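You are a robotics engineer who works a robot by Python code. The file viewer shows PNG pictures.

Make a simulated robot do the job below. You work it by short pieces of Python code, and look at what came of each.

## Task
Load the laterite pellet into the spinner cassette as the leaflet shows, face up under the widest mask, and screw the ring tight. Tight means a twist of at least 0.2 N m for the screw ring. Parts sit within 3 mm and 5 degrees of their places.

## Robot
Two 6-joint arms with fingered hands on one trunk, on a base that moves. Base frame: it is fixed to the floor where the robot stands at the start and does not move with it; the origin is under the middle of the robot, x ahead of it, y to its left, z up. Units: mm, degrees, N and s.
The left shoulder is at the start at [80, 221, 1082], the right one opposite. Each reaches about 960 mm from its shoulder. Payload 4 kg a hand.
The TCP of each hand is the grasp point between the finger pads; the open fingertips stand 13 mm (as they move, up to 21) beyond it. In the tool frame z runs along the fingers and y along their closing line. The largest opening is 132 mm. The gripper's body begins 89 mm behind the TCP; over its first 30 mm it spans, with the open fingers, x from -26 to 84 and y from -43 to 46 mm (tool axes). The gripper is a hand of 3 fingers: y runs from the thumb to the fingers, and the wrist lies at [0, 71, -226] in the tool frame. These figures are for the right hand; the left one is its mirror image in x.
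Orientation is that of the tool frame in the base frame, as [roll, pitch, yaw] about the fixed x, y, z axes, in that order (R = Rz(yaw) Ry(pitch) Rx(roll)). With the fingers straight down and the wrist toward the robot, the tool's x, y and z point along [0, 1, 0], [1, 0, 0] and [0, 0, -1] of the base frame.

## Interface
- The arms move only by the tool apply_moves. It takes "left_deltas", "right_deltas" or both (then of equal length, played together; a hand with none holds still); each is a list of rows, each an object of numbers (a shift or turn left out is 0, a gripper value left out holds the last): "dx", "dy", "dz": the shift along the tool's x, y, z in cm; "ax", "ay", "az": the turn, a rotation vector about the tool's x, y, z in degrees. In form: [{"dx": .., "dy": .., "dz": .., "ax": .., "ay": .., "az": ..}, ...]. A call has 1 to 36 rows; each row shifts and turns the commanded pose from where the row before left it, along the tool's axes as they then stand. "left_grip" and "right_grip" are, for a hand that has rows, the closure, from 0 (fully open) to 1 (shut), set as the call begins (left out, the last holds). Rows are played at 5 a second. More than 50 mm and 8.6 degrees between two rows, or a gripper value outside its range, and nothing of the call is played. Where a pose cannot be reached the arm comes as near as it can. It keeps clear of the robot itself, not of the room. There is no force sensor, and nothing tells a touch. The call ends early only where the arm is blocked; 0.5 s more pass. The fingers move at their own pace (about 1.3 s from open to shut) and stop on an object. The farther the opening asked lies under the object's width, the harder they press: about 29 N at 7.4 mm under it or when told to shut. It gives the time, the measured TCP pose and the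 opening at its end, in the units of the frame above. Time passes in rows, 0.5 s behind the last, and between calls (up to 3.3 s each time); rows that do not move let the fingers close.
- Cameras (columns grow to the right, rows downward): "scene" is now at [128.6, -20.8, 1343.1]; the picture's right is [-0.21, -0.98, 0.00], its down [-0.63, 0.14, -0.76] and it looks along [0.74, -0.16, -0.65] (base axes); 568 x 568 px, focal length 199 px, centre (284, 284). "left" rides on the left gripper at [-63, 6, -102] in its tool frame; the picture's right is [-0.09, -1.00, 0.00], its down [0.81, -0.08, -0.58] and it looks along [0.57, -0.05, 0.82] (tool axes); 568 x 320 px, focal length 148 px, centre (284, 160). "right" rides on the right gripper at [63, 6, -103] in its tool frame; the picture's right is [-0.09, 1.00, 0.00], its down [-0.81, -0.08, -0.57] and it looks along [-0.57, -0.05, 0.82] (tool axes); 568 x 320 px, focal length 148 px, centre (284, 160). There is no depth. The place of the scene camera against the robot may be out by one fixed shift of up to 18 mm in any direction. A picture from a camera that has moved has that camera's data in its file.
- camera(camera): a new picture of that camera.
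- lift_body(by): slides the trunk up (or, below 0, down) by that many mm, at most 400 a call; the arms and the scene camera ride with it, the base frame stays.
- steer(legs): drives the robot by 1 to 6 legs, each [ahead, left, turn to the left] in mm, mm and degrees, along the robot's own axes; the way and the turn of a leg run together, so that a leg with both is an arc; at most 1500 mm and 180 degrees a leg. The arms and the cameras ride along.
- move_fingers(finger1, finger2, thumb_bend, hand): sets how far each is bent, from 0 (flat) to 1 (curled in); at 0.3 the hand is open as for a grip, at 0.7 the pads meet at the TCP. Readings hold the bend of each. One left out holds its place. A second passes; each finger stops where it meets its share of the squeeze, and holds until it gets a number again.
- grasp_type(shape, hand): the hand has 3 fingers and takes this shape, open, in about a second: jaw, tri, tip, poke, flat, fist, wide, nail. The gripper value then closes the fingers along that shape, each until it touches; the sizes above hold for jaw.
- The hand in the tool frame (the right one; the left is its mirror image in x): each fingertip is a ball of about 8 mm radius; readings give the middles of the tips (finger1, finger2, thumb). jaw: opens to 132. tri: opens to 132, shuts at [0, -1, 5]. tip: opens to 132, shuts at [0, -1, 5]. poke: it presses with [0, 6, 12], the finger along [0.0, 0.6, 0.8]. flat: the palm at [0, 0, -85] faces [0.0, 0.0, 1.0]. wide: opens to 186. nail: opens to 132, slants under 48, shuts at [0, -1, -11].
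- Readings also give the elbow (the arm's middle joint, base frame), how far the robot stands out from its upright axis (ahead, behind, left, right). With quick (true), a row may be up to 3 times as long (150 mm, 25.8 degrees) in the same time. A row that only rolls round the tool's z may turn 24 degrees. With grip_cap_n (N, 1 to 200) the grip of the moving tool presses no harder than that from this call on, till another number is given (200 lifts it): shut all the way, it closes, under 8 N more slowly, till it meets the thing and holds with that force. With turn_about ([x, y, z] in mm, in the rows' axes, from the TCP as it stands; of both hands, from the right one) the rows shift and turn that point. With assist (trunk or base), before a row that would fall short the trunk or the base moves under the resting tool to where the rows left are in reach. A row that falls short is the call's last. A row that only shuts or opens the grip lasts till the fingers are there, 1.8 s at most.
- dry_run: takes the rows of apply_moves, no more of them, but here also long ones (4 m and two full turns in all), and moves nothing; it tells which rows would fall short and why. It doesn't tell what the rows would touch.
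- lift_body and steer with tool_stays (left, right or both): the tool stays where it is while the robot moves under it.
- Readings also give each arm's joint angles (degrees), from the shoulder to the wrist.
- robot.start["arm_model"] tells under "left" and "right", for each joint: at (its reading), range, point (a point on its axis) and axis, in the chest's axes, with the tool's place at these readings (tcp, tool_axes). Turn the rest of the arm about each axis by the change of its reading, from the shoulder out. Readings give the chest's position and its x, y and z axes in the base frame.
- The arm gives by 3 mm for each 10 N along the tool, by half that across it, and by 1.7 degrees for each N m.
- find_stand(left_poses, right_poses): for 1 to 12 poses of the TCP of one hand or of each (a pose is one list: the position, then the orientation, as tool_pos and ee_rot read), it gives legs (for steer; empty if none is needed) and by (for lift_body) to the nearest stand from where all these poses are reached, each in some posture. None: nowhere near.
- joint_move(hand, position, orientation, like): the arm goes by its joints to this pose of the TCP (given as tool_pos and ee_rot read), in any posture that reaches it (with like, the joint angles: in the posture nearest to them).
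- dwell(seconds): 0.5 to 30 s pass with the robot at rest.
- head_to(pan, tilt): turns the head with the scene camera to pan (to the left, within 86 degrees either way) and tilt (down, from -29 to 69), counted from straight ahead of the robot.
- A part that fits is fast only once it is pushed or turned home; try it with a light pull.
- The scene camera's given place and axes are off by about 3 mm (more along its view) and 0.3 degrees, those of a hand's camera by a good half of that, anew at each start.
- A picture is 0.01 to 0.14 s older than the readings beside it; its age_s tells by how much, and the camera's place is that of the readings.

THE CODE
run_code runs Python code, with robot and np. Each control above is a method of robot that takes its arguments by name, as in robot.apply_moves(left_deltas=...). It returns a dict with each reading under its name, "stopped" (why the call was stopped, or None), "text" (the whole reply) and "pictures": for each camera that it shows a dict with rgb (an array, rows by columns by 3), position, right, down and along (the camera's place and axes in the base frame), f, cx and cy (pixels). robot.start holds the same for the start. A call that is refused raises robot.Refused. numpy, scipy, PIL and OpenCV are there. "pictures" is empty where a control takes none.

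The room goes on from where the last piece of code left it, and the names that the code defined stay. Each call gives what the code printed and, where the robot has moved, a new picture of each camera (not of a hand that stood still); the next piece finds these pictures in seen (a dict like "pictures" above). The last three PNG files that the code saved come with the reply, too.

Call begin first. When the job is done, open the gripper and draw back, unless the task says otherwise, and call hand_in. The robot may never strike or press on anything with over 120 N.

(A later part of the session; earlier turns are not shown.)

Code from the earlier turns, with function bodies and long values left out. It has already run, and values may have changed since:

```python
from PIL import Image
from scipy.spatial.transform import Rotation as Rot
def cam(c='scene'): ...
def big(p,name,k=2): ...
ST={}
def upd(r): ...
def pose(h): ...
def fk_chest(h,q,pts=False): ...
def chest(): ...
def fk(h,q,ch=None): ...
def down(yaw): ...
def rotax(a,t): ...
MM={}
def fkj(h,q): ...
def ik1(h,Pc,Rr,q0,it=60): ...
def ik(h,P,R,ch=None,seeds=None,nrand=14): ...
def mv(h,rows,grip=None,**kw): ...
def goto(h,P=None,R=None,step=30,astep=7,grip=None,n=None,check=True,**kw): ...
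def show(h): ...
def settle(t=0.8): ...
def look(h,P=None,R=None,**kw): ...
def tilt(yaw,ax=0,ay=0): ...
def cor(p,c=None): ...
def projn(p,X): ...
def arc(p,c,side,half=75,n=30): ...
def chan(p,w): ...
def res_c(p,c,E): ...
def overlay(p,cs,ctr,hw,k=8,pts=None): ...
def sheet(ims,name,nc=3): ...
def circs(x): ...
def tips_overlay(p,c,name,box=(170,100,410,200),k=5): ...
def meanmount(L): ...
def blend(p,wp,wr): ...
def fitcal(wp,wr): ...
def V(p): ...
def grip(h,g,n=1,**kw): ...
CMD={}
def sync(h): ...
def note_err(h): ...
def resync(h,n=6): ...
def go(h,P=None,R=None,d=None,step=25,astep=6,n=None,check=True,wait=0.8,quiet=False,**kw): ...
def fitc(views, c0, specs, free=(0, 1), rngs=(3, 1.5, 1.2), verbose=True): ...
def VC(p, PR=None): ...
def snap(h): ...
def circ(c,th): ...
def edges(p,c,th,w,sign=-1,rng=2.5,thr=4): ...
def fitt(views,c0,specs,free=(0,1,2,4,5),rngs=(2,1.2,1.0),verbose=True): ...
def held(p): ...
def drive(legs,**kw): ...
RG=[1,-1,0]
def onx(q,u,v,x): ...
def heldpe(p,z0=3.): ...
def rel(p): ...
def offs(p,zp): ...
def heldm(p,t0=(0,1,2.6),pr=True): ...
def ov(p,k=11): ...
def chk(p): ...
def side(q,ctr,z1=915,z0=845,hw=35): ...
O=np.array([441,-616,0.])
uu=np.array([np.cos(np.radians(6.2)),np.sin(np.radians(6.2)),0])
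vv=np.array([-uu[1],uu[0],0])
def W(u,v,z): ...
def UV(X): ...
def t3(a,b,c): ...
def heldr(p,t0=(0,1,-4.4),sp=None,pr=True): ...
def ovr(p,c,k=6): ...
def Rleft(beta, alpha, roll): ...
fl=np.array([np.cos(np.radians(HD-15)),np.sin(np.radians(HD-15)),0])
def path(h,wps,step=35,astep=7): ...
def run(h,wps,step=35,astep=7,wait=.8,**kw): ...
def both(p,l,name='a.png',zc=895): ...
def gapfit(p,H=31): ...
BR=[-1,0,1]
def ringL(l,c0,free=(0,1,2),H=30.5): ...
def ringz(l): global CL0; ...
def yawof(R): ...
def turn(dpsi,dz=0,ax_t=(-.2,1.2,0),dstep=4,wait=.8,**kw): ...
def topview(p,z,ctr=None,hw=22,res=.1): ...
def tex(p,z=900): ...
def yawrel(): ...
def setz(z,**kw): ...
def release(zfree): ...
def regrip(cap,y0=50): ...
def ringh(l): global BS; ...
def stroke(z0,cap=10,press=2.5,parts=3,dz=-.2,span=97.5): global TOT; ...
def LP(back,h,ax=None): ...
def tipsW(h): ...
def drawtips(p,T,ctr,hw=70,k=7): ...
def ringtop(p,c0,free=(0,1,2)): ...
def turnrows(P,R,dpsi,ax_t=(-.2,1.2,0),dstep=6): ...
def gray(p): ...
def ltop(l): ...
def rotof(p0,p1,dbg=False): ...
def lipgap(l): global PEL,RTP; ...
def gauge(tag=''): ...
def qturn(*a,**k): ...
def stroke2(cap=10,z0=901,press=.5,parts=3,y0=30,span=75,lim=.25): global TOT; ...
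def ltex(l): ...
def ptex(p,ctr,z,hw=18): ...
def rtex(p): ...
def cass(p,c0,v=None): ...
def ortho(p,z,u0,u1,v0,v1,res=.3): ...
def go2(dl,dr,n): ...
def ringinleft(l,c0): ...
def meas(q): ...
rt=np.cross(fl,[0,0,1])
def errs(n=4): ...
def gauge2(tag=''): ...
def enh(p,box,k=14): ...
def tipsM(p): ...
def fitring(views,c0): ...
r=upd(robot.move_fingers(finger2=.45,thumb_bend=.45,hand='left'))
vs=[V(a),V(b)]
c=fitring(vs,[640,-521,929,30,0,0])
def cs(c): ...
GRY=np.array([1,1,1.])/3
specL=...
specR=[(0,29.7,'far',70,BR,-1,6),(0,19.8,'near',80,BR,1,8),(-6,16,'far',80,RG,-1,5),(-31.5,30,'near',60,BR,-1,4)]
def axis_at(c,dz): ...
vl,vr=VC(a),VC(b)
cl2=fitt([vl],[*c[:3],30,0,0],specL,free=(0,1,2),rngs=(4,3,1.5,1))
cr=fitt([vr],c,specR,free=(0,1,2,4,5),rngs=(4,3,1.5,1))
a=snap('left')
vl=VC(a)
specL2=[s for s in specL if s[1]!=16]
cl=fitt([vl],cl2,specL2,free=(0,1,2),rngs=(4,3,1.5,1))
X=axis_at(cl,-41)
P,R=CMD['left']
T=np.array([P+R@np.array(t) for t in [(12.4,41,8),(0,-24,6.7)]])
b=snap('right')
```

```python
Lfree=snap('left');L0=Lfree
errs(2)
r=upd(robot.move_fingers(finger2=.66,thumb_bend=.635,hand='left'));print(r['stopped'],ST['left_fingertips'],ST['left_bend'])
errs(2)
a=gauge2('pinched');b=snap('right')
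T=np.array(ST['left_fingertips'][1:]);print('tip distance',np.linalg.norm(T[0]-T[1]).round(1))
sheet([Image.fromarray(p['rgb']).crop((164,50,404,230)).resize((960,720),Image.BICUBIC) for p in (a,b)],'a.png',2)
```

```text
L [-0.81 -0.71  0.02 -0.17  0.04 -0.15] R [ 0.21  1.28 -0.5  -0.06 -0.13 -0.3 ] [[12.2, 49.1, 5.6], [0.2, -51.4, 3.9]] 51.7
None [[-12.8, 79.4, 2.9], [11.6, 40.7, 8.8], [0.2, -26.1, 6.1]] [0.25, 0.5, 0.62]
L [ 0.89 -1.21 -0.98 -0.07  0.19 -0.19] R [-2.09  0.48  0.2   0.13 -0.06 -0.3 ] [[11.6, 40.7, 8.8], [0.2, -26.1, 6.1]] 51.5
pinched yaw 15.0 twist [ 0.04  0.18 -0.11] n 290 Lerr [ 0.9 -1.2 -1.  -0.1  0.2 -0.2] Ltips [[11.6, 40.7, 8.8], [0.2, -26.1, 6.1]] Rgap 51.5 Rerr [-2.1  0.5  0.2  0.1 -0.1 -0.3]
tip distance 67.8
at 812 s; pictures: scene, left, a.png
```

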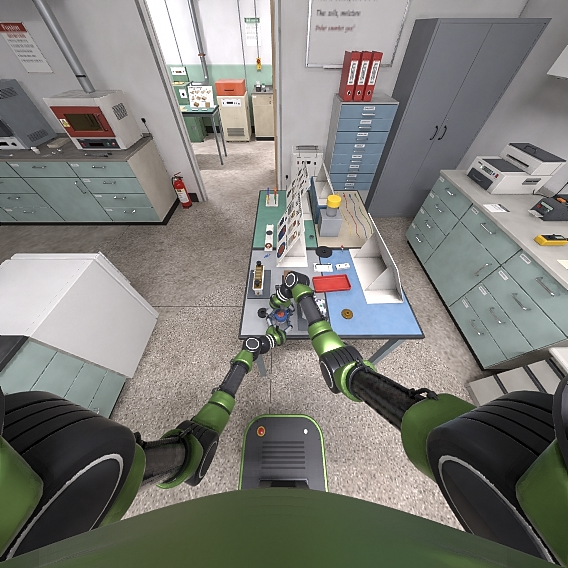

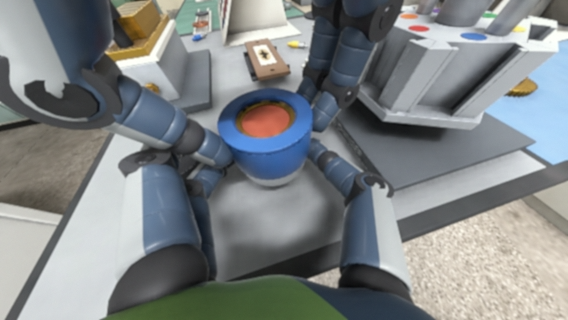

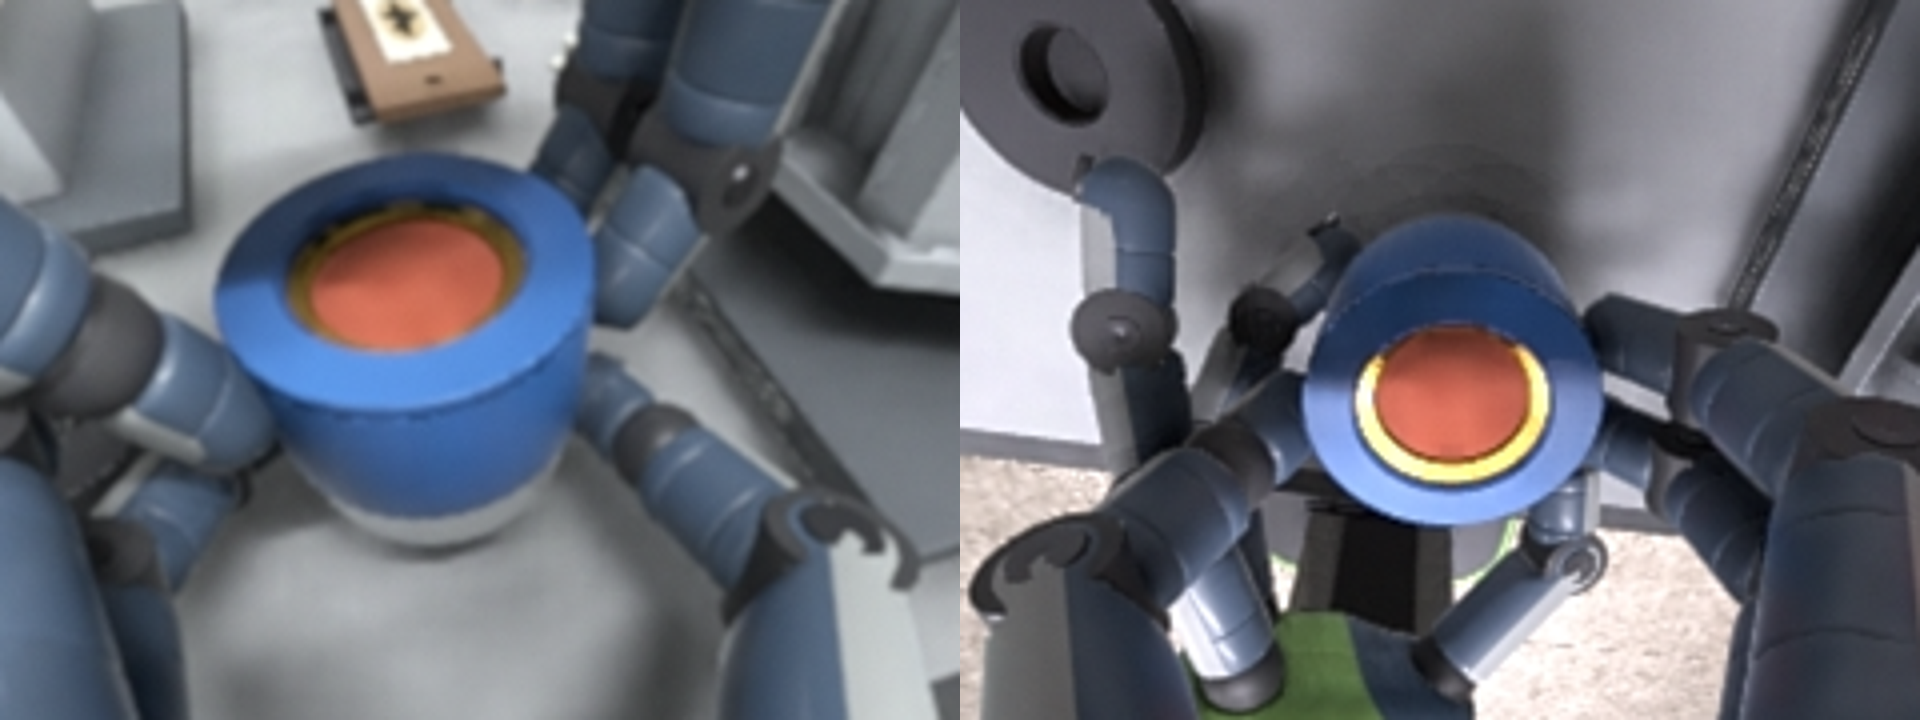

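```python
go('left',d=4*rt,quiet=True)
errs(2)
a=gauge2('relieved')
T=np.array(ST['left_fingertips'][1:]);print('tip distance',np.linalg.norm(T[0]-T[1]).round(1),ST['left_bend'])
L0=snap('left');R0=snap('right');GL=[];GR=[]
for i in range(5):
    qturn(-2.0,0,wait=1.0)
    l=gauge2(str(i));GR.append(snap('right'))
    if abs(l['tw'][2])>0.8: break
sheet([Image.fromarray(p['rgb']).crop((164,50,404,230)).resize((960,720),Image.BICUBIC) for p in (L0,GL[-1],R0,GR[-1])],'a.png',2)
```

```text
L [-0.17 -0.4  -0.18  0.04  0.17 -0.09] R [ 0.71  1.03 -0.1   0.04 -0.09 -0.2 ] [[11.6, 41.4, 8.4], [0.8, -24.0, 5.3]] 51.5
relieved yaw 15.0 twist [ 0.03  0.06 -0.  ] n 270 Lerr [-0.2 -0.4 -0.2  0.   0.2 -0.1] Ltips [[11.6, 41.4, 8.4], [0.8, -24.0, 5.3]] Rgap 51.5 Rerr [ 0.7  1.  -0.1  0.  -0.1 -0.2]
tip distance 66.4 [0.25, 0.5, 0.63]
0 yaw 13.0 twist [-0.03  0.02 -0.14] n 280 Lerr [-0.1 -0.5 -0.3  0.   0.3 -0.3] Ltips [[11.6, 41.4, 8.4], [0.8, -24.0, 5.3]] Rgap 51.5 Rerr [ 0.7  0.7 -0.3 -0.1  0.1  0.1]
1 yaw 11.0 twist [-0.   -0.   -0.24] n 278 Lerr [ 0.  -0.3 -0.2  0.   0.3 -0.4] Ltips [[11.6, 41.4, 8.4], [0.8, -24.0, 5.3]] Rgap 51.5 Rerr [ 0.5  1.1 -0.3 -0.  -0.2  0.4]
2 yaw 9.0 twist [ 0.04 -0.05 -0.18] n 266 Lerr [-0.6 -0.1  0.5  0.   0.3 -0.4] Ltips [[11.6, 41.4, 8.4], [0.8, -24.0, 5.3]] Rgap 51.5 Rerr [ 0.7  1.4 -0.3 -0.3  0.1 -0. ]
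3 yaw 7.0 twist [ 0.07 -0.08 -0.2 ] n 251 Lerr [-0.7  0.1  0.4 -0.   0.3 -0.3] Ltips [[11.6, 41.4, 8.4], [0.3, -23.1, 6.7]] Rgap 51.2 Rerr [-1.1  0.6 -1.  -0.1  0.1 -0.1]
4 yaw 5.0 twist [ 0.07 -0.09 -0.25] n 255 Lerr [-0.7  0.2  0.6  0.1  0.2 -0.4] Ltips [[11.6, 41.4, 8.4], [0.3, -23.1, 6.7]] Rgap 51.2 Rerr [-1.3  0.4 -0.6  0.  -0.   0.2]
at 823 s; pictures: scene, right, left, a.png
```

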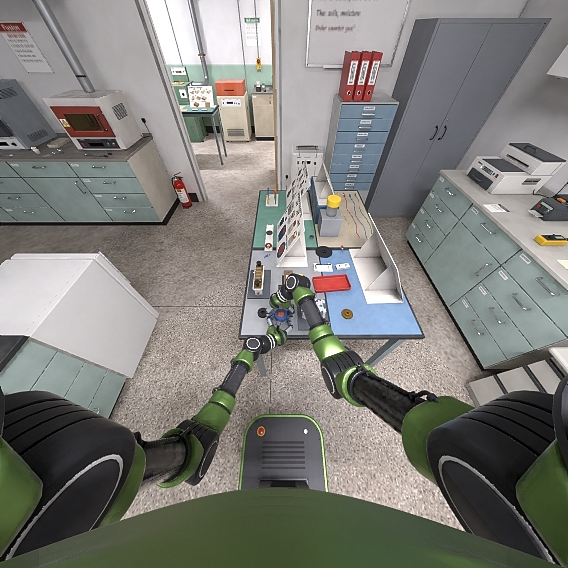

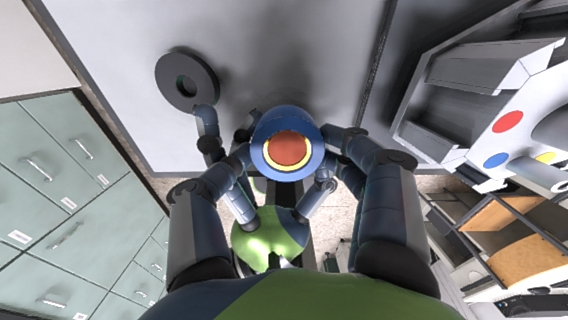

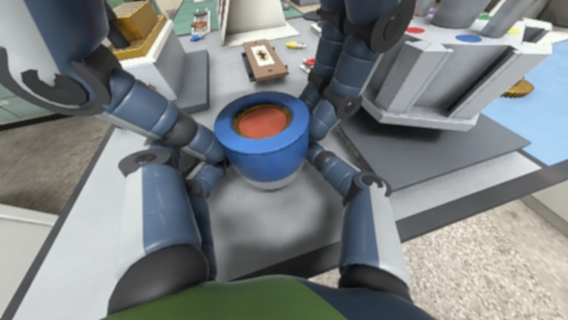

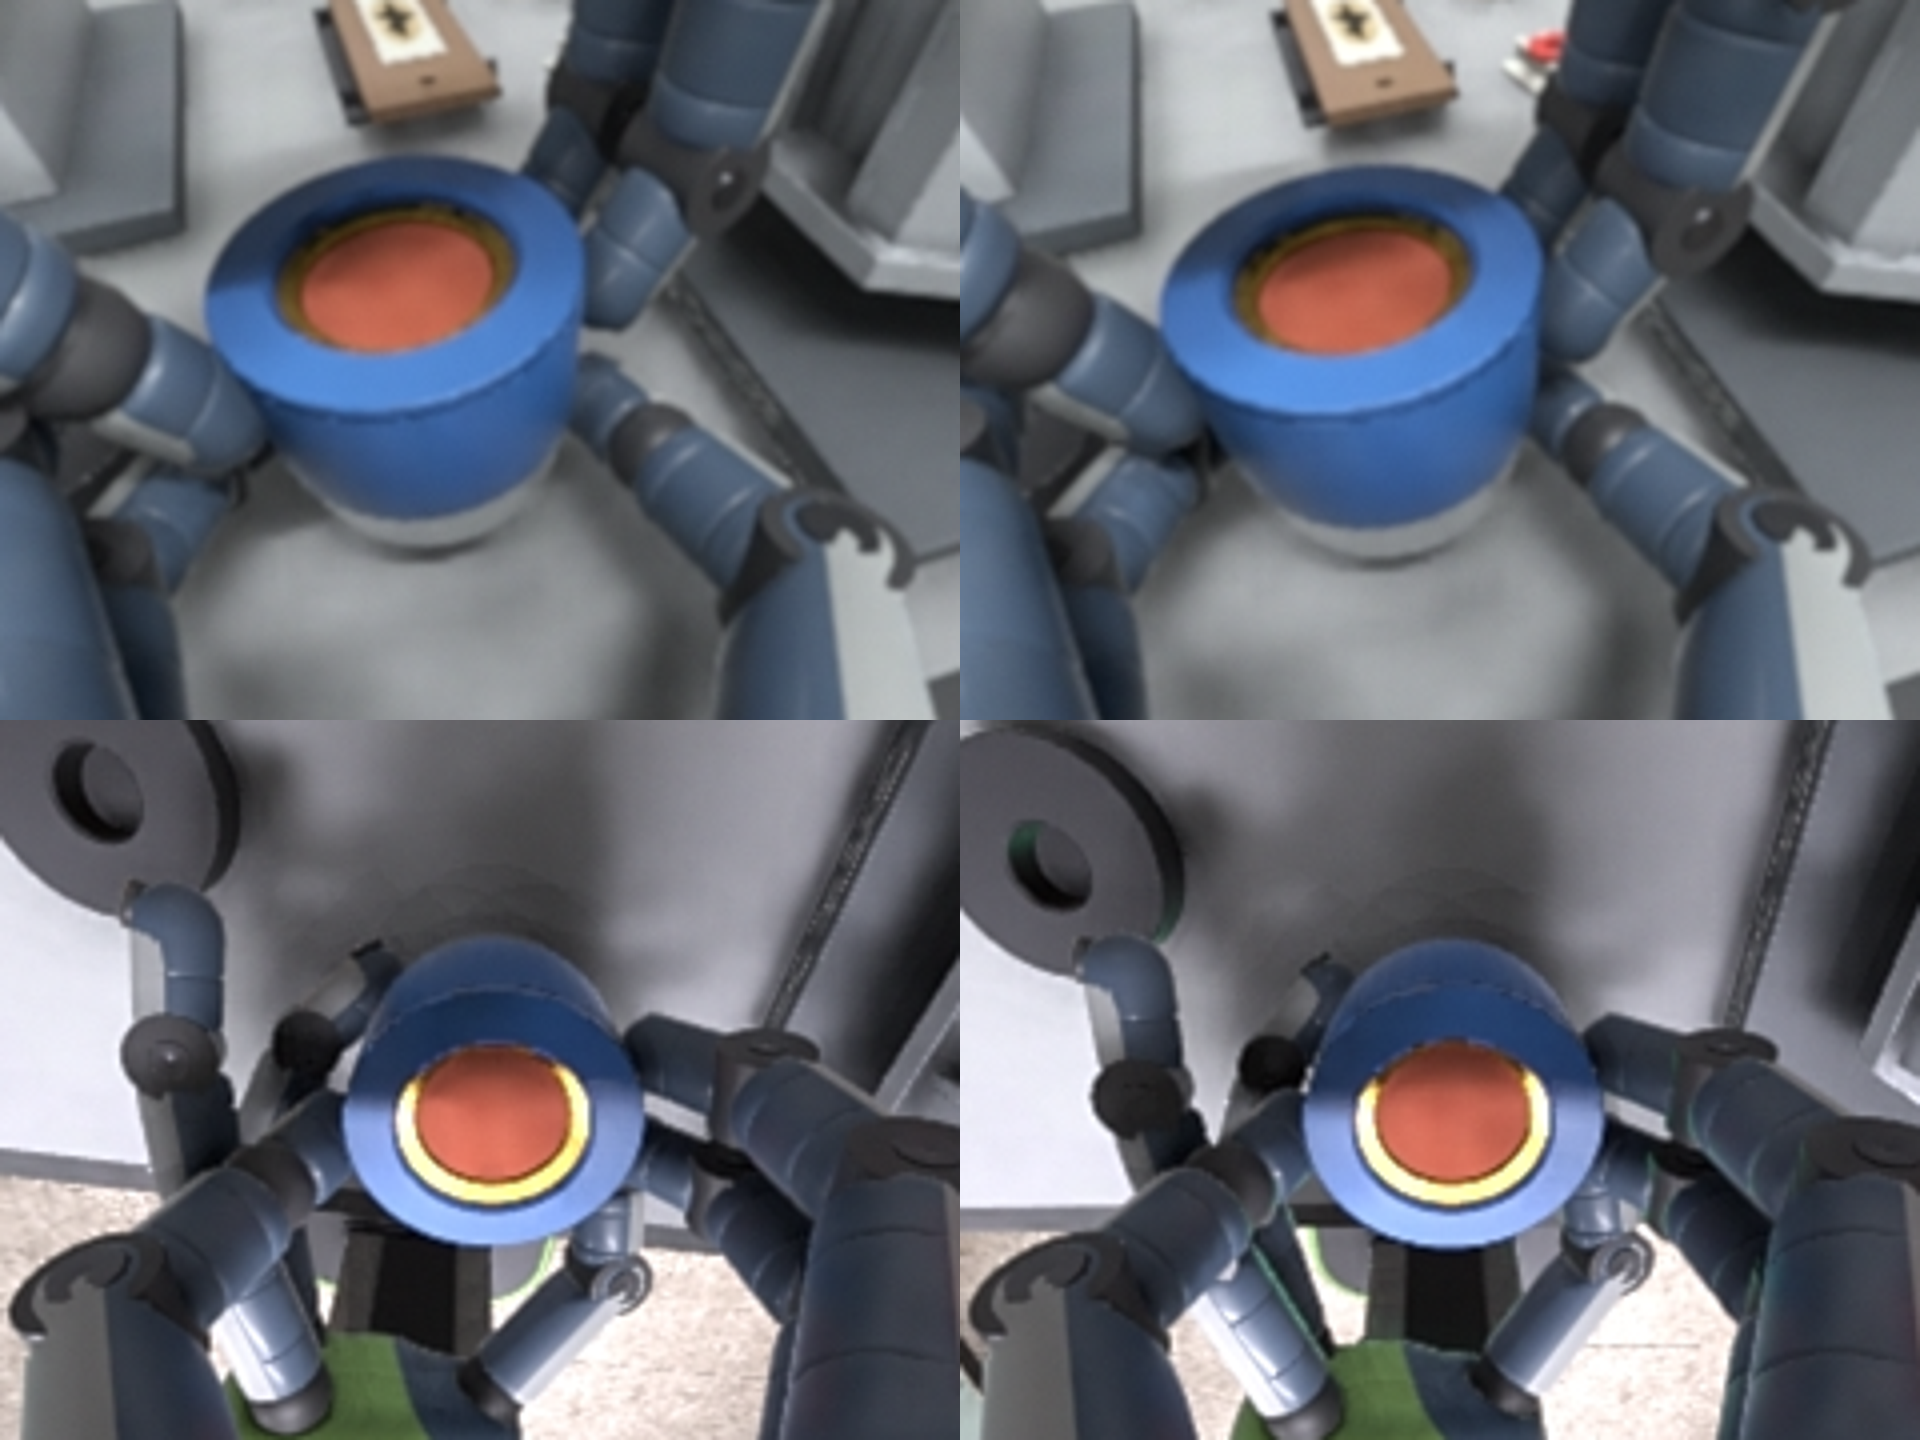

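```python
qturn(2.0,0,wait=.8);gauge2('unload')
r=upd(robot.move_fingers(finger2=.42,thumb_bend=.45,hand='left'));print(r['stopped'],ST['left_fingertips'])
settle(.5)
a=snap('left')
cl=fitt([VC(a)],cl,specL2,free=(0,1,2,4,5),rngs=(4,3,1.5,1))
b=snap('right');cr=fitt([VC(b)],cr,specR,free=(0,1,2,4,5),rngs=(4,3,1.5,1))
go('left',d=-75*fl+np.array([0,0,8]))
go('left',d=-60*fl+np.array([0,0,40])-20*rt)
for sh in ('tip','tri'):
    upd(robot.grasp_type(shape=sh,hand='left'));print(sh,'open',ST['left_fingertips'],ST['left_finger_gap'])
    grip('left',.55,8);print(sh,'.55',ST['left_fingertips'],ST['left_finger_gap'],ST['left_bend'])
```

```text
unload yaw 7.0 twist [ 0.1  -0.08 -0.1 ] n 256 Lerr [-0.5  0.2  0.8  0.1  0.3 -0.3] Ltips [[11.6, 41.4, 8.4], [0.3, -23.1, 6.7]] Rgap 51.4 Rerr [-0.5  0.5  0.5 -0.2 -0.  -0.2]
None [[-12.8, 79.4, 2.9], [12.0, 54.2, 5.2], [-0.4, -49.4, 3.3]]
fit [ 639.36 -518.72  929.8    30.      0.58    0.41] n [29, 27, 30, 30] med 0.21
fit [ 641.17 -521.91  929.88   30.      0.93    0.53] n [30, 30, 23, 28] med 0.2
left [ 639.5 -597.8  903.4] err [-1.39  1.12 -2.28 -0.08 -0.02 -0.05] gap 115.1 q [-19.0, -15.0, 0.0, 86.0, 80.0, -37.0, 3.0]
left [ 610.5 -654.1  943.4] err [-0.65  0.95 -0.68 -0.04  0.04 -0.17] gap 115.1 q [-14.0, -26.0, 0.0, 101.0, 76.0, -42.0, 7.0]
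tip open [[-12.4, 74.2, 4.8], [11.5, 73.7, 5.4], [0.5, -74.4, 3.2]] 130.3
tip .55 [[-12.2, 37.5, 4.8], [12.0, 36.5, 5.8], [0.5, -39.0, 4.4]] 59.3 [0.52, 0.52, 0.52]
tri open [[-11.7, 72.8, 4.5], [12.4, 73.6, 5.0], [-0.3, -73.9, 4.2]] 130.7
tri .55 [[-11.8, 37.9, 4.8], [12.1, 37.8, 5.2], [-0.3, -37.9, 4.0]] 58.8 [0.52, 0.52, 0.52]
at 837 s; pictures: scene, left
```

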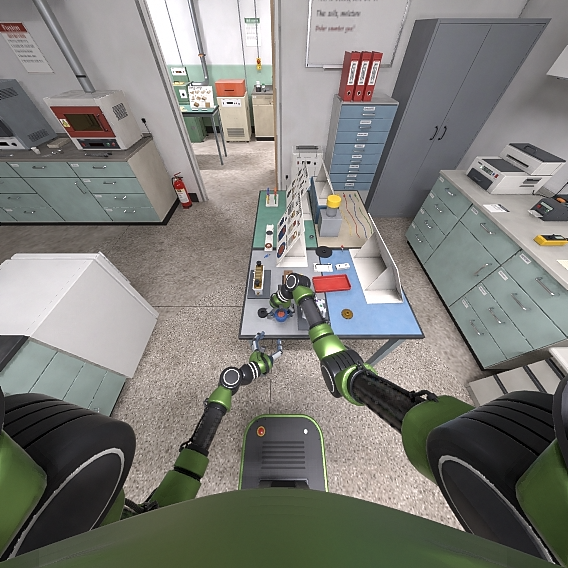

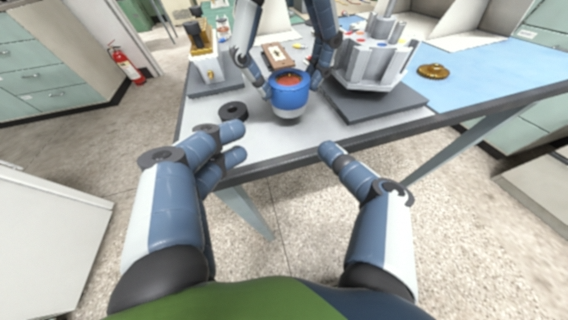

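```python
ch=chest();cc,Rc=ch
def ikq(h,P,R,q0):
    q,e=ik1(h,Rc.T@(np.array(P,float)-cc),Rc.T@R,q0);return q,e
def margin(h,q):
    rg=MM[h][5];m=np.minimum(q-rg[:,0],rg[:,1]-q);m[2]=999;return min(m.min(),abs(q[5]))
def track(h,P0,R0,P1,R1,q0,n=14):
    rv=Rot.from_matrix(R0.T@R1).as_rotvec();q=np.array(q0,float);mm=999;Q=[];mx=0
    for t in np.linspace(0,1,n+1)[1:]:
        q2,e=ikq(h,P0+(P1-P0)*t,R0@Rot.from_rotvec(rv*t).as_matrix(),q)
        if e>1: return None
        mx=max(mx,np.abs(q2-q).max());q=q2;mm=min(mm,margin(h,q));Q.append(q)
    return q,mm,mx,Q
qR=np.array(ST['right_joint angles']);qL=np.array(ST['left_joint angles'])
PRr,RRr=CMD['right']
res=[]
for th in (45,60,75,90):
  for phi in (0,-20,20):   # azimuth of n from +uu toward +vv
    hz=np.cos(np.radians(phi))*uu+np.sin(np.radians(phi))*vv
    Qt=Rot.from_rotvec(np.cross([0,0,1],hz)*th,degrees=True).as_matrix();n_=Qt@[0,0,1.]
    for (u_,v_,z_) in ((180,50,1130),):
        C=W(u_,v_,z_)
        br=[]
        for ro in (-60,-30,0,30,60):
            R1=Qt@RRr@Rot.from_rotvec([0,0,ro],degrees=True).as_matrix()
            t=track('right',PRr,RRr,C,R1,qR)
            if t: br.append((ro,round(margin('right',t[0])),round(t[1]),t[0].round().astype(int).tolist()))
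        bl=[]
        for ro in range(0,360,45):
            z=n_;x=np.cross(vv,z);x/=np.linalg.norm(x);Rl=np.stack([x,np.cross(z,x),z],1)@Rot.from_rotvec([0,0,ro],degrees=True).as_matrix()
            t=track('left',*CMD['left'],C-35*n_,Rl,qL)
            if t: bl.append((ro,round(margin('left',t[0])),round(t[1]),t[0].round().astype(int).tolist()))
        br.sort(key=lambda x:-x[1]);bl.sort(key=lambda x:-x[1])
        print(th,phi,'R',br[:2],'L',bl[:2])
```

```text
45 0 R [(30, 40, 29, [-7, 12, 0, 100, 74, -73, 132]), (0, 24, 23, [-6, 18, 0, 92, 84, -91, 105])] L [(135, 22, 22, [5, 14, 0, 53, 111, -75, -150]), (90, 17, 17, [6, 24, 0, 40, 92, -98, -116])]
45 -20 R [(30, 39, 31, [-9, 6, 0, 108, 71, -64, 122]), (0, 31, 28, [-8, 11, 0, 102, 78, -84, 96])] L []
45 20 R [(30, 29, 26, [-7, 20, 0, 90, 73, -82, 143]), (0, 18, 18, [-7, 25, 0, 81, 85, -97, 115])] L [(135, 33, 33, [3, 2, 0, 69, 113, -60, -139]), (90, 28, 28, [6, 10, 0, 60, 97, -87, -100])]
60 0 R [(30, 45, 29, [-4, 10, 0, 93, 92, -70, 122]), (0, 26, 24, [-4, 16, 0, 85, 99, -89, 95])] L [(135, 33, 33, [9, 9, 0, 70, 93, -72, -139]), (90, 18, 18, [10, 18, 0, 61, 78, -97, -102])]
60 -20 R [(30, 45, 31, [-7, 2, 0, 102, 92, -60, 104]), (0, 34, 30, [-5, 7, 0, 97, 94, -81, 81])] L [(135, 16, 16, [8, 26, 0, 44, 95, -87, -156]), (180, 15, -6, [6, 28, 0, 32, 125, -89, 157])]
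60 20 R [(30, 34, 25, [-4, 20, 0, 82, 89, -80, 138]), (0, 18, 18, [-4, 25, 0, 71, 99, -97, 109])] L [(135, 46, 38, [7, -3, 0, 86, 90, -55, -126]), (90, 30, 30, [10, 4, 0, 79, 81, -85, -87])]
75 0 R [(30, 44, 29, [-3, 10, 0, 83, 111, -71, 110]), (60, 28, 28, [-4, 6, 0, 93, 96, -54, 144])] L [(135, 41, 40, [11, 8, 0, 84, 75, -74, -129]), (225, 27, 25, [8, 11, 0, 63, 137, -80, 121])]
75 -20 R [(30, 49, 31, [-6, 1, 0, 93, 115, -63, 85]), (60, 40, 31, [-9, -3, 0, 100, 110, -40, 112])] L [(135, 27, 27, [9, 23, 0, 61, 79, -88, -145]), (225, 10, 10, [6, 34, 0, 25, 131, -105, 119])]
75 20 R [(30, 35, 25, [-3, 20, 0, 71, 104, -80, 132]), (0, 16, 16, [-4, 27, 0, 58, 113, -99, 102])] L [(135, 48, 40, [9, -6, 0, 99, 68, -56, -114]), (90, 28, 28, [11, 2, 0, 94, 65, -87, -77])]
90 0 R [(60, 41, 29, [-5, 6, 0, 82, 119, -56, 131]), (30, 35, 28, [-4, 12, 0, 71, 129, -77, 99])] L [(225, 41, 31, [11, 8, 0, 78, 120, -74, 129]), (135, 37, 37, [11, 8, 0, 95, 59, -78, -122])]
90 -20 R [(30, 29, 29, [-7, 3, 0, 81, 135, -72, 69]), (0, 25, 25, [-5, 8, 0, 76, 125, -90, 49])] L [(135, 23, 23, [9, 22, 0, 75, 63, -92, -135]), (225, 22, 19, [9, 25, 0, 54, 117, -93, 132])]
90 20 R [(30, 32, 23, [-4, 22, 0, 58, 119, -83, 126]), (60, 12, 12, [-3, 17, 0, 71, 102, -70, 160])] L [(225, 38, 38, [8, -6, 0, 94, 126, -54, 117]), (135, 37, 37, [8, -6, 0, 110, 48, -62, -106])]
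at 837 s; pictures: none, as the robot has not moved
```

```python
upd(robot.grasp_type(shape='jaw',hand='left'))
P,R=CMD['right']
go('right',P=[P[0],P[1],905],step=10,quiet=True)
go('right',P=[P[0],P[1],900.6],step=2.5)
grip('right',.43,4);settle(.5)
b=snap('right');a=snap('left')
cr=fitt([VC(b)],[641.2,-521.9,906.5,30,0,0],specR,free=(0,1,2),rngs=(4,3,1.5,1))
print('ring in right tool',((cr[:3]-CMD['right'][0])@CMD['right'][1]).round(1),ST['right_fingertips'])
sheet([overlay(VC(b),cs(cr),cr[:3]-[0,0,15],68,7),Image.fromarray(a['rgb']).crop((222,30,358,166)).resize((952,952),Image.BICUBIC)],'a.png',2)
```

```text
right [ 640.7 -524.5  900.6] err [-0.47  0.81  0.5  -0.1  -0.02 -0.3 ] gap 51.4 q [-18.0, 24.0, 0.0, 64.0, 39.0, -81.0, 98.0]
fit [ 640.57 -522.01  905.64   30.      0.      0.  ] n [30, 30, 21, 30] med 0.27
ring in right tool [ 2.5  0.5 -5. ] [[11.4, 45.2, 4.8], [-12.0, 44.1, 5.2], [-0.3, -46.0, 4.2]]
at 844 s; pictures: scene, right, left, a.png
```

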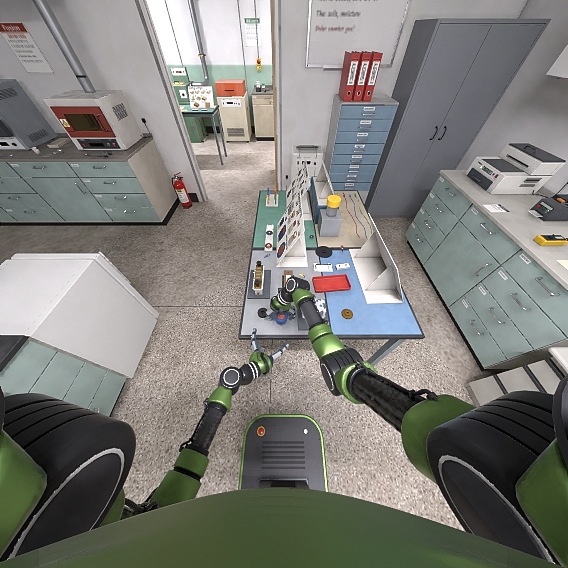

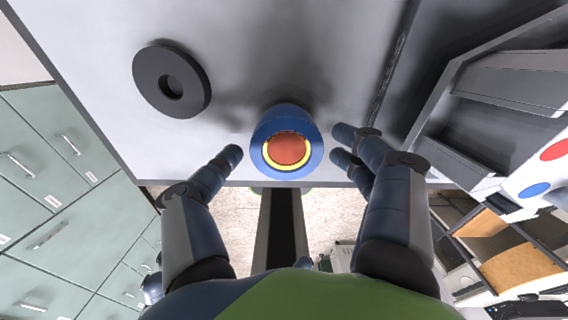

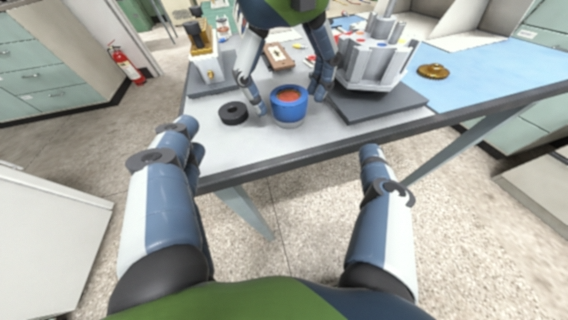

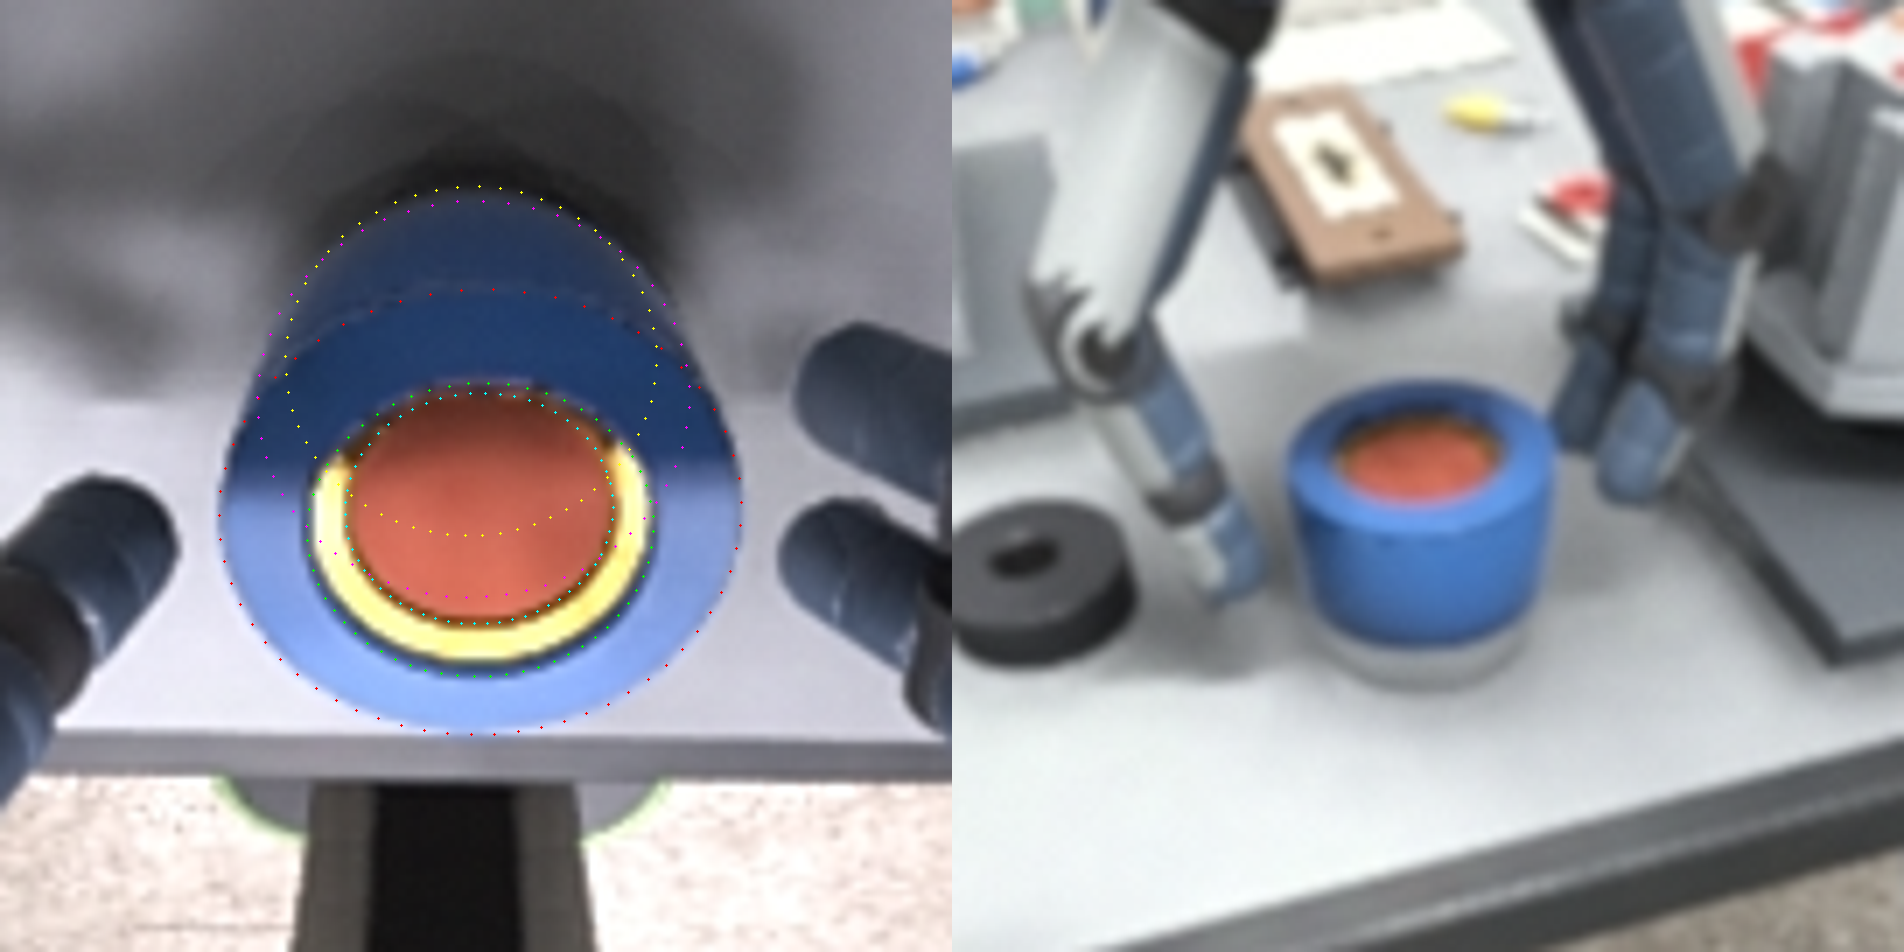

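```python
P,R=CMD['right']
go('right',P=P+R@np.array([2.5,-.5,0]),quiet=True)
grip('right',1,1,grip_cap_n=32);grip('right',1,4);settle(.5)
print(ST['right_finger_gap'],ST['right_fingertips'])
go('right',d=[0,0,24],step=8,quiet=True)
b=snap('right')
cr=fitt([VC(b)],[*CMD['right'][0][:2],930,30,0,0],specR,free=(0,1,2,4,5),rngs=(4,3,1.5,1))
CT=(cr[:3]-CMD['right'][0])@CMD['right'][1];print('ring in right tool',CT.round(1),ST['right_finger_gap'])
# plan
th,phi=60,12
hz=np.cos(np.radians(phi))*uu+np.sin(np.radians(phi))*vv
Qt=Rot.from_rotvec(np.cross([0,0,1],hz)*th,degrees=True).as_matrix();nn=Qt@[0,0,1.]
CC=W(175,55,1130);RR1=Qt@CMD['right'][1]@Rot.from_rotvec([0,0,8],degrees=True).as_matrix()
P,R=CMD['right'];Pm=W(195,60,1040)
ch=chest();cc,Rc=ch
t1=track('right',P,R,Pm,R,ST['right_joint angles']);print(t1[:3])
t2=track('right',Pm,R,CC,RR1,t1[0]);print(t2[:3])
t3_=track('right',CC,RR1,CC,RR1@Rot.from_rotvec([0,0,50],degrees=True).as_matrix(),t2[0]);print(t3_[:3])
z=nn;x=np.cross(vv,z);x/=np.linalg.norm(x)
for ro in (110,125,140,155):
    RL1=np.stack([x,np.cross(z,x),z],1)@Rot.from_rotvec([0,0,ro],degrees=True).as_matrix()
    t=track('left',*CMD['left'],CC-125*nn,RL1,ST['left_joint angles'])
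    if t:
        t_=track('left',CC-125*nn,RL1,CC-40*nn,RL1,t[0]);print(ro,t[0].round(),round(t[1]),round(t[2]),t_[0].round(),round(t_[1]))
        print('  wrist/elbow',[UV(p).tolist() for p in fk('left',t[0])[2][3:]])
```

```text
51.6 [[11.1, 35.2, 5.2], [-12.0, 34.0, 4.9], [0.4, -33.3, 3.8]]
fit [ 641.99 -520.7   931.59   30.     -0.09    1.19] n [30, 28, 30, 29] med 0.21
ring in right tool [ 0.9  2.8 -7. ] 51.6
(array([-19.85976088,  24.18057645,   0.        ,  86.48666762,  38.5499576 , -98.21091203, 112.74292483]), np.float64(16.78908797126543), np.float64(1.6374087188375057))
(array([ -4.14864699,  20.6455164 ,   0.        ,  78.33115545,  98.25529537, -88.33997066, 110.11502462]), np.float64(17.072341251251842), np.float64(4.464743617345498))
(array([ -5.64366211,  13.52264595,   0.        ,  93.82626344,  72.29050877, -65.60652631, 163.96197387]), np.float64(8.038026130391103), np.float64(4.463356477676939))
110 [  21.    9.    0.   65.   81.  -87. -118.] 28 12 [  11.    6.    0.   76.   82.  -79. -108.] 28
  wrist/elbow [[-38.6, -329.6, 1144.1], [-72.4, -240.9, 1077.7], [-152.1, -31.9, 1014.1], [-87.5, -7.1, 1003.1]]
125 [  21.    7.    0.   67.   87.  -79. -130.] 36 12 [  10.    4.    0.   78.   87.  -69. -121.] 36
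  wrist/elbow [[-32.5, -345.2, 1140.0], [-66.1, -256.8, 1073.0], [-145.2, -48.0, 1008.2], [-85.0, -13.0, 1000.9]]
140 [  20.    5.    0.   68.   95.  -72. -145.] 27 13 [   9.    2.    0.   79.   94.  -61. -137.] 28
  wrist/elbow [[-27.6, -356.7, 1137.4], [-59.8, -269.4, 1068.4], [-136.8, -61.3, 998.7], [-81.9, -17.8, 997.5]]
155 [  20.    4.    0.   67.  105.  -68. -162.] 10 15 [   8.    1.    0.   78.  105.  -55. -156.] 11
  wrist/elbow [[-24.2, -363.2, 1136.1], [-54.3, -277.8, 1063.8], [-127.3, -71.1, 986.2], [-78.5, -21.4, 993.0]]
at 850 s; pictures: scene, right
```

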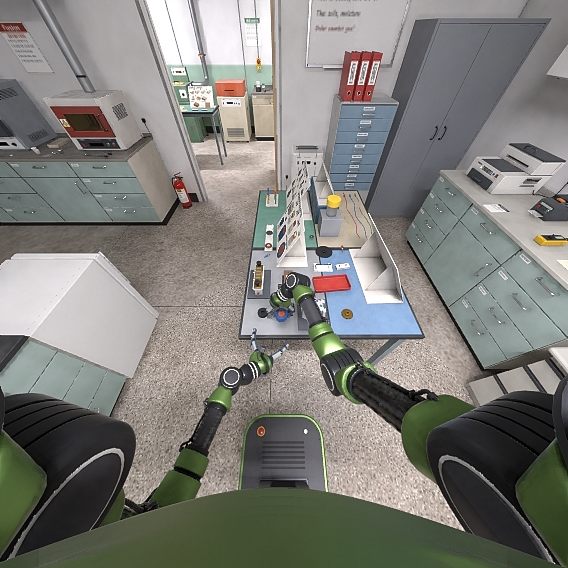

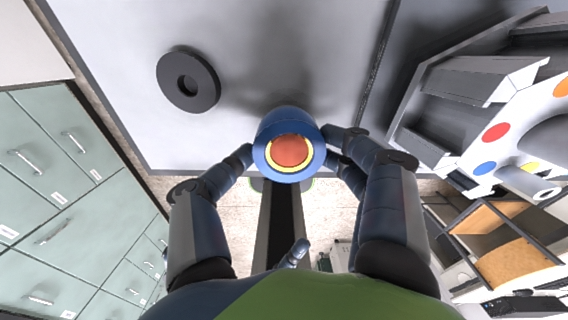

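```python
go('left',P=W(90,-110,1030),step=25)
go('right',P=Pm,step=20)
print(ST['right_finger_gap'])
go('right',P=CC,R=RR1,step=20,astep=4)
b=snap('right');print(ST['right_finger_gap'],ST['right_fingertips'])
RL1=np.stack([x,np.cross(z,x),z],1)@Rot.from_rotvec([0,0,122],degrees=True).as_matrix()
ch=chest();cc,Rc=ch
Pl=W(30,-60,1080)
t=track('left',*CMD['left'],Pl,RL1,ST['left_joint angles'],n=20);print([q.round().astype(int).tolist() for q in t[3][::3]],t[1],t[2])
print([UV(fk('left',q)[2][5]).tolist() for q in t[3][::4]])
```

```text
left [ 542.4 -715.6 1030. ] err [ 3.35  3.24 -4.3  -0.02  0.07 -0.07] gap 131.7 q [11.0, -38.0, 0.0, 122.0, 70.0, -68.0, 8.0]
right [ 628.4 -535.3 1040. ] err [-1.78  1.79 -0.4  -0.19 -0.05  0.1 ] gap 51.6 q [-20.0, 24.0, 0.0, 86.0, 38.0, -98.0, 113.0]
51.6
right [ 609.  -542.4 1130. ] err [-1.34  1.62  0.3  -0.15  0.13 -0.05] gap 51.5 q [-4.0, 21.0, 0.0, 78.0, 98.0, -88.0, 110.0]
51.5 [[11.1, 35.2, 5.2], [-12.0, 34.0, 4.9], [0.4, -33.3, 3.8]]
[[15, -38, 0, 121, 71, -70, 0], [21, -36, 0, 115, 74, -74, -24], [27, -32, 0, 109, 77, -79, -47], [30, -26, 0, 102, 79, -83, -67], [32, -20, 0, 95, 80, -86, -86], [33, -13, 0, 88, 82, -89, -103], [33, -6, 0, 83, 82, -92, -120]] 22.28084199907768 8.4829184967561
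[[-35.7, -294.9, 1108.3], [-58.9, -290.3, 1071.1], [-89.9, -267.3, 1038.0], [-125.3, -228.2, 1016.7], [-161.2, -178.1, 1012.5]]
at 860 s; pictures: scene, right, left
```

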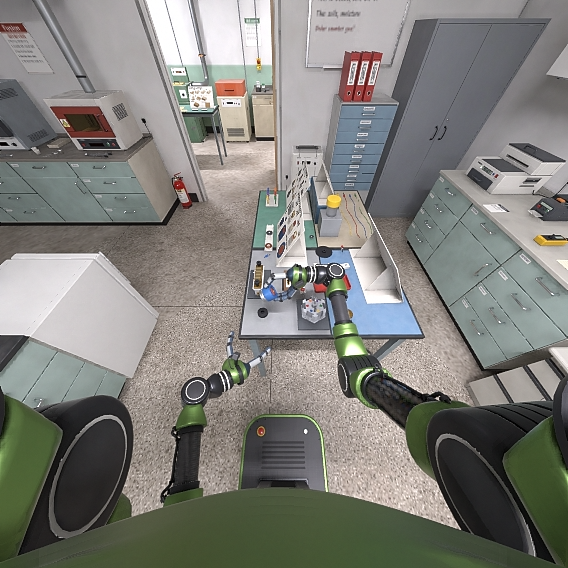

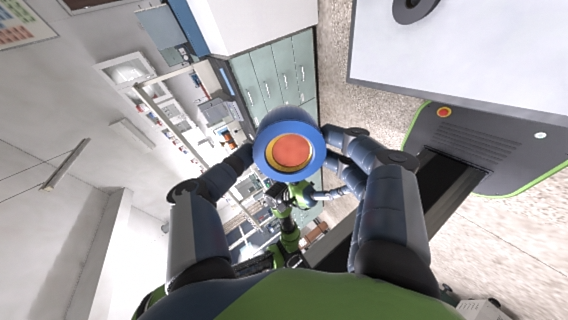

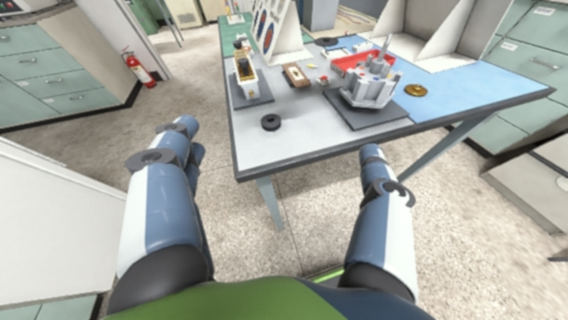

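```python
go('left',P=Pl,R=RL1,step=25,astep=6)
go('left',P=CC-125*nn,step=20)
for i in range(2): settle(.5);note_err('left')
resync('left',3)
a=snap('left');b=snap('right')
big(a,'a.png',3);big(b,'b.png',3)
```

```text
Traceback (most recent call last):
  File "code123", line 1, in <module>
    go('left',P=Pl,R=RL1,step=25,astep=6)
    ~~^^^^^^^^^^^^^^^^^^^^^^^^^^^^^^^^^^^
  File "code23", line 14, in go
    if 'short' in t: raise Exception(t)
                     ^^^^^^^^^^^^^^^^^^
Exception: left hand would fall short: row 1, 2, 3, 4, 5, 6, 7, 8, 9, 10, 11, 12, 13, 14, 15, 16, 17, 18, 19, 20, 21 (row 1: the arm would meet the robot's body; short by 4.0 mm and 5.0 degrees; another posture of the arm reaches the last pose; with assist the robot looks for a place from which the rows are in reach)
left fingertips at the last pose, as now bent (base frame): [[469.0, -719.0, 1131.0], [458.0, -700.0, 1141.0], [505.0, -628.0, 1019.0]]
at 860 s; pictures: scene
```

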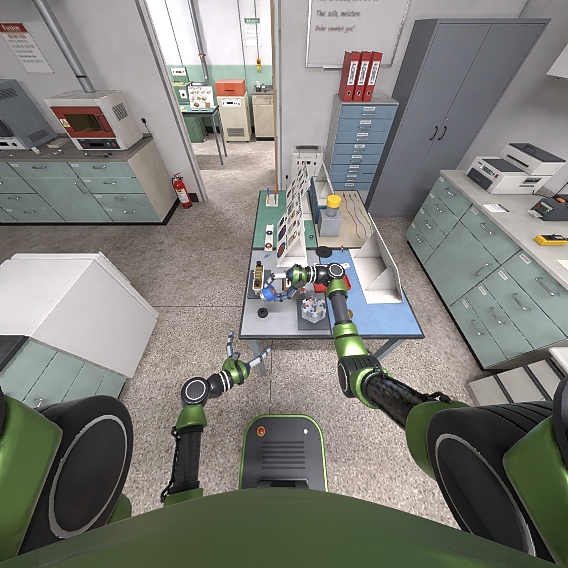

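```python
Pl=W(25,-20,1065)
wps=[(W(50,-45,1030),CMD['left'][1]),(Pl,RL1)]
rows=path('left',wps,25,6.5);print(len(rows));print(robot.dry_run(left_deltas=rows)['text'])
```

```text
23
left hand would fall short: row 1, 2, 3, 4, 5, 6, 7, 8, 9, 10, 11, 12, 13, 14, 15, 16, 17, 18, 19, 20, 21, 22, 23 (row 1: the arm would meet the robot's body; short by 18.0 mm and 0.0 degrees; another posture of the arm reaches the last pose; with assist the robot looks for a place from which the rows are in reach)
left fingertips at the last pose, as now bent (base frame): [[460.0, -680.0, 1116.0], [449.0, -661.0, 1126.0], [496.0, -589.0, 1004.0]]
at 860 s; pictures: scene
```

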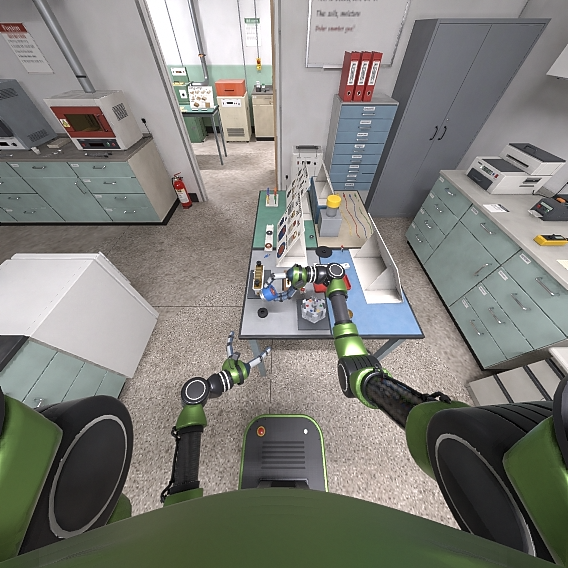

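```python
print(ST['left_elbow'],ST['left_joint angles'],ST['left_tool_pos'],CMD['left'][0])
R_0=CMD['left'][1]
def slerp(Ra,Rb,t): return Ra@Rot.from_rotvec(Rot.from_matrix(Ra.T@Rb).as_rotvec()*t).as_matrix()
cands={'A':[(W(100,-60,1000),R_0),(W(60,10,1000),R_0),(W(45,25,1055),RL1)],
 'B':[(W(110,-80,1000),R_0),(W(80,10,990),R_0),(W(60,25,1020),slerp(R_0,RL1,.5)),(CC-135*nn,RL1)]}
for k,wps in cands.items():
    rows=path('left',wps,25,6.5);print(k,len(rows));print(robot.dry_run(left_deltas=rows[:36])['text'])
print(UV(CC-135*nn),UV(CC-40*nn))
```

```text
[542.7, -1231.0, 1191.0] [11.0, -38.3, 0.0, 121.9, 70.1, -67.9, 8.2] [545.6, -712.1, 1026.2] [ 542.35351589 -715.63666402 1030.        ]
A 26
every row is in reach
left fingertips at the last pose, as now bent (base frame): [[475.0, -632.0, 1106.0], [464.0, -614.0, 1116.0], [511.0, -541.0, 994.0]]
B 26
every row is in reach
left fingertips at the last pose, as now bent (base frame): [[490.0, -625.0, 1113.0], [479.0, -607.0, 1124.0], [526.0, -534.0, 1002.0]]
[  60.6   30.7 1062.5] [ 141.1   47.8 1110. ]
at 860 s; pictures: scene
```

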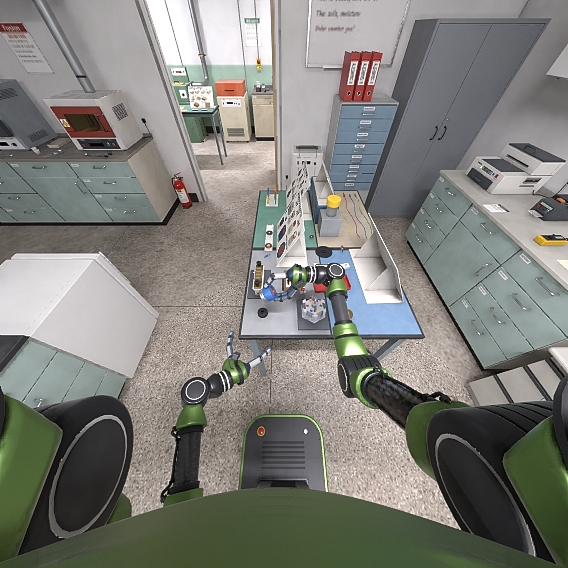

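```python
wps=cands['A'];P,R=CMD['left'];mz=1e9;md=1e9;mv_=-1e9
pts=np.array([(12,74,5),(-12,74,5),(0,-75,4),(0,84,-60),(0,-84,-60),(-85,6,-102),(0,71,-226),(0,0,13)],float)
for P1,R1 in wps:
    for t in np.linspace(0,1,15):
        X=P+(P1-P)*t+pts@slerp(R,R1,t).T;mz=min(mz,X[:,2].min());md=min(md,np.linalg.norm(X-(CC-20*nn),axis=1).min());mv_=max(mv_,((X-O)@vv).max())
    P,R=P1,R1
print(mz,md,mv_)
assert mz>930 and md>75
run('left',wps,step=25,astep=6.5)
go('left',P=CC-115*nn,step=15)
for i in range(2): settle(.5);note_err('left')
a=snap('left');b=snap('right')
big(a,'a.png',3);big(b,'b.png',3)
```

```text
938.3462671128059 120.05983411587609 64.81460549792202
left [ 483.  -586.3 1055. ] err [ 2.46  3.29 -5.8  -0.4  -0.03  0.31] q [24.0, 8.0, 0.0, 62.0, 85.0, -83.0, -131.0]
left [ 514.4 -573.5 1072.5] err [ 2.57  1.63 -4.8  -0.4  -0.03  0.31] gap 131.7 q [19.0, 6.0, 0.0, 68.0, 86.0, -79.0, -127.0]
at 870 s; pictures: scene, left, a.png, b.png
```

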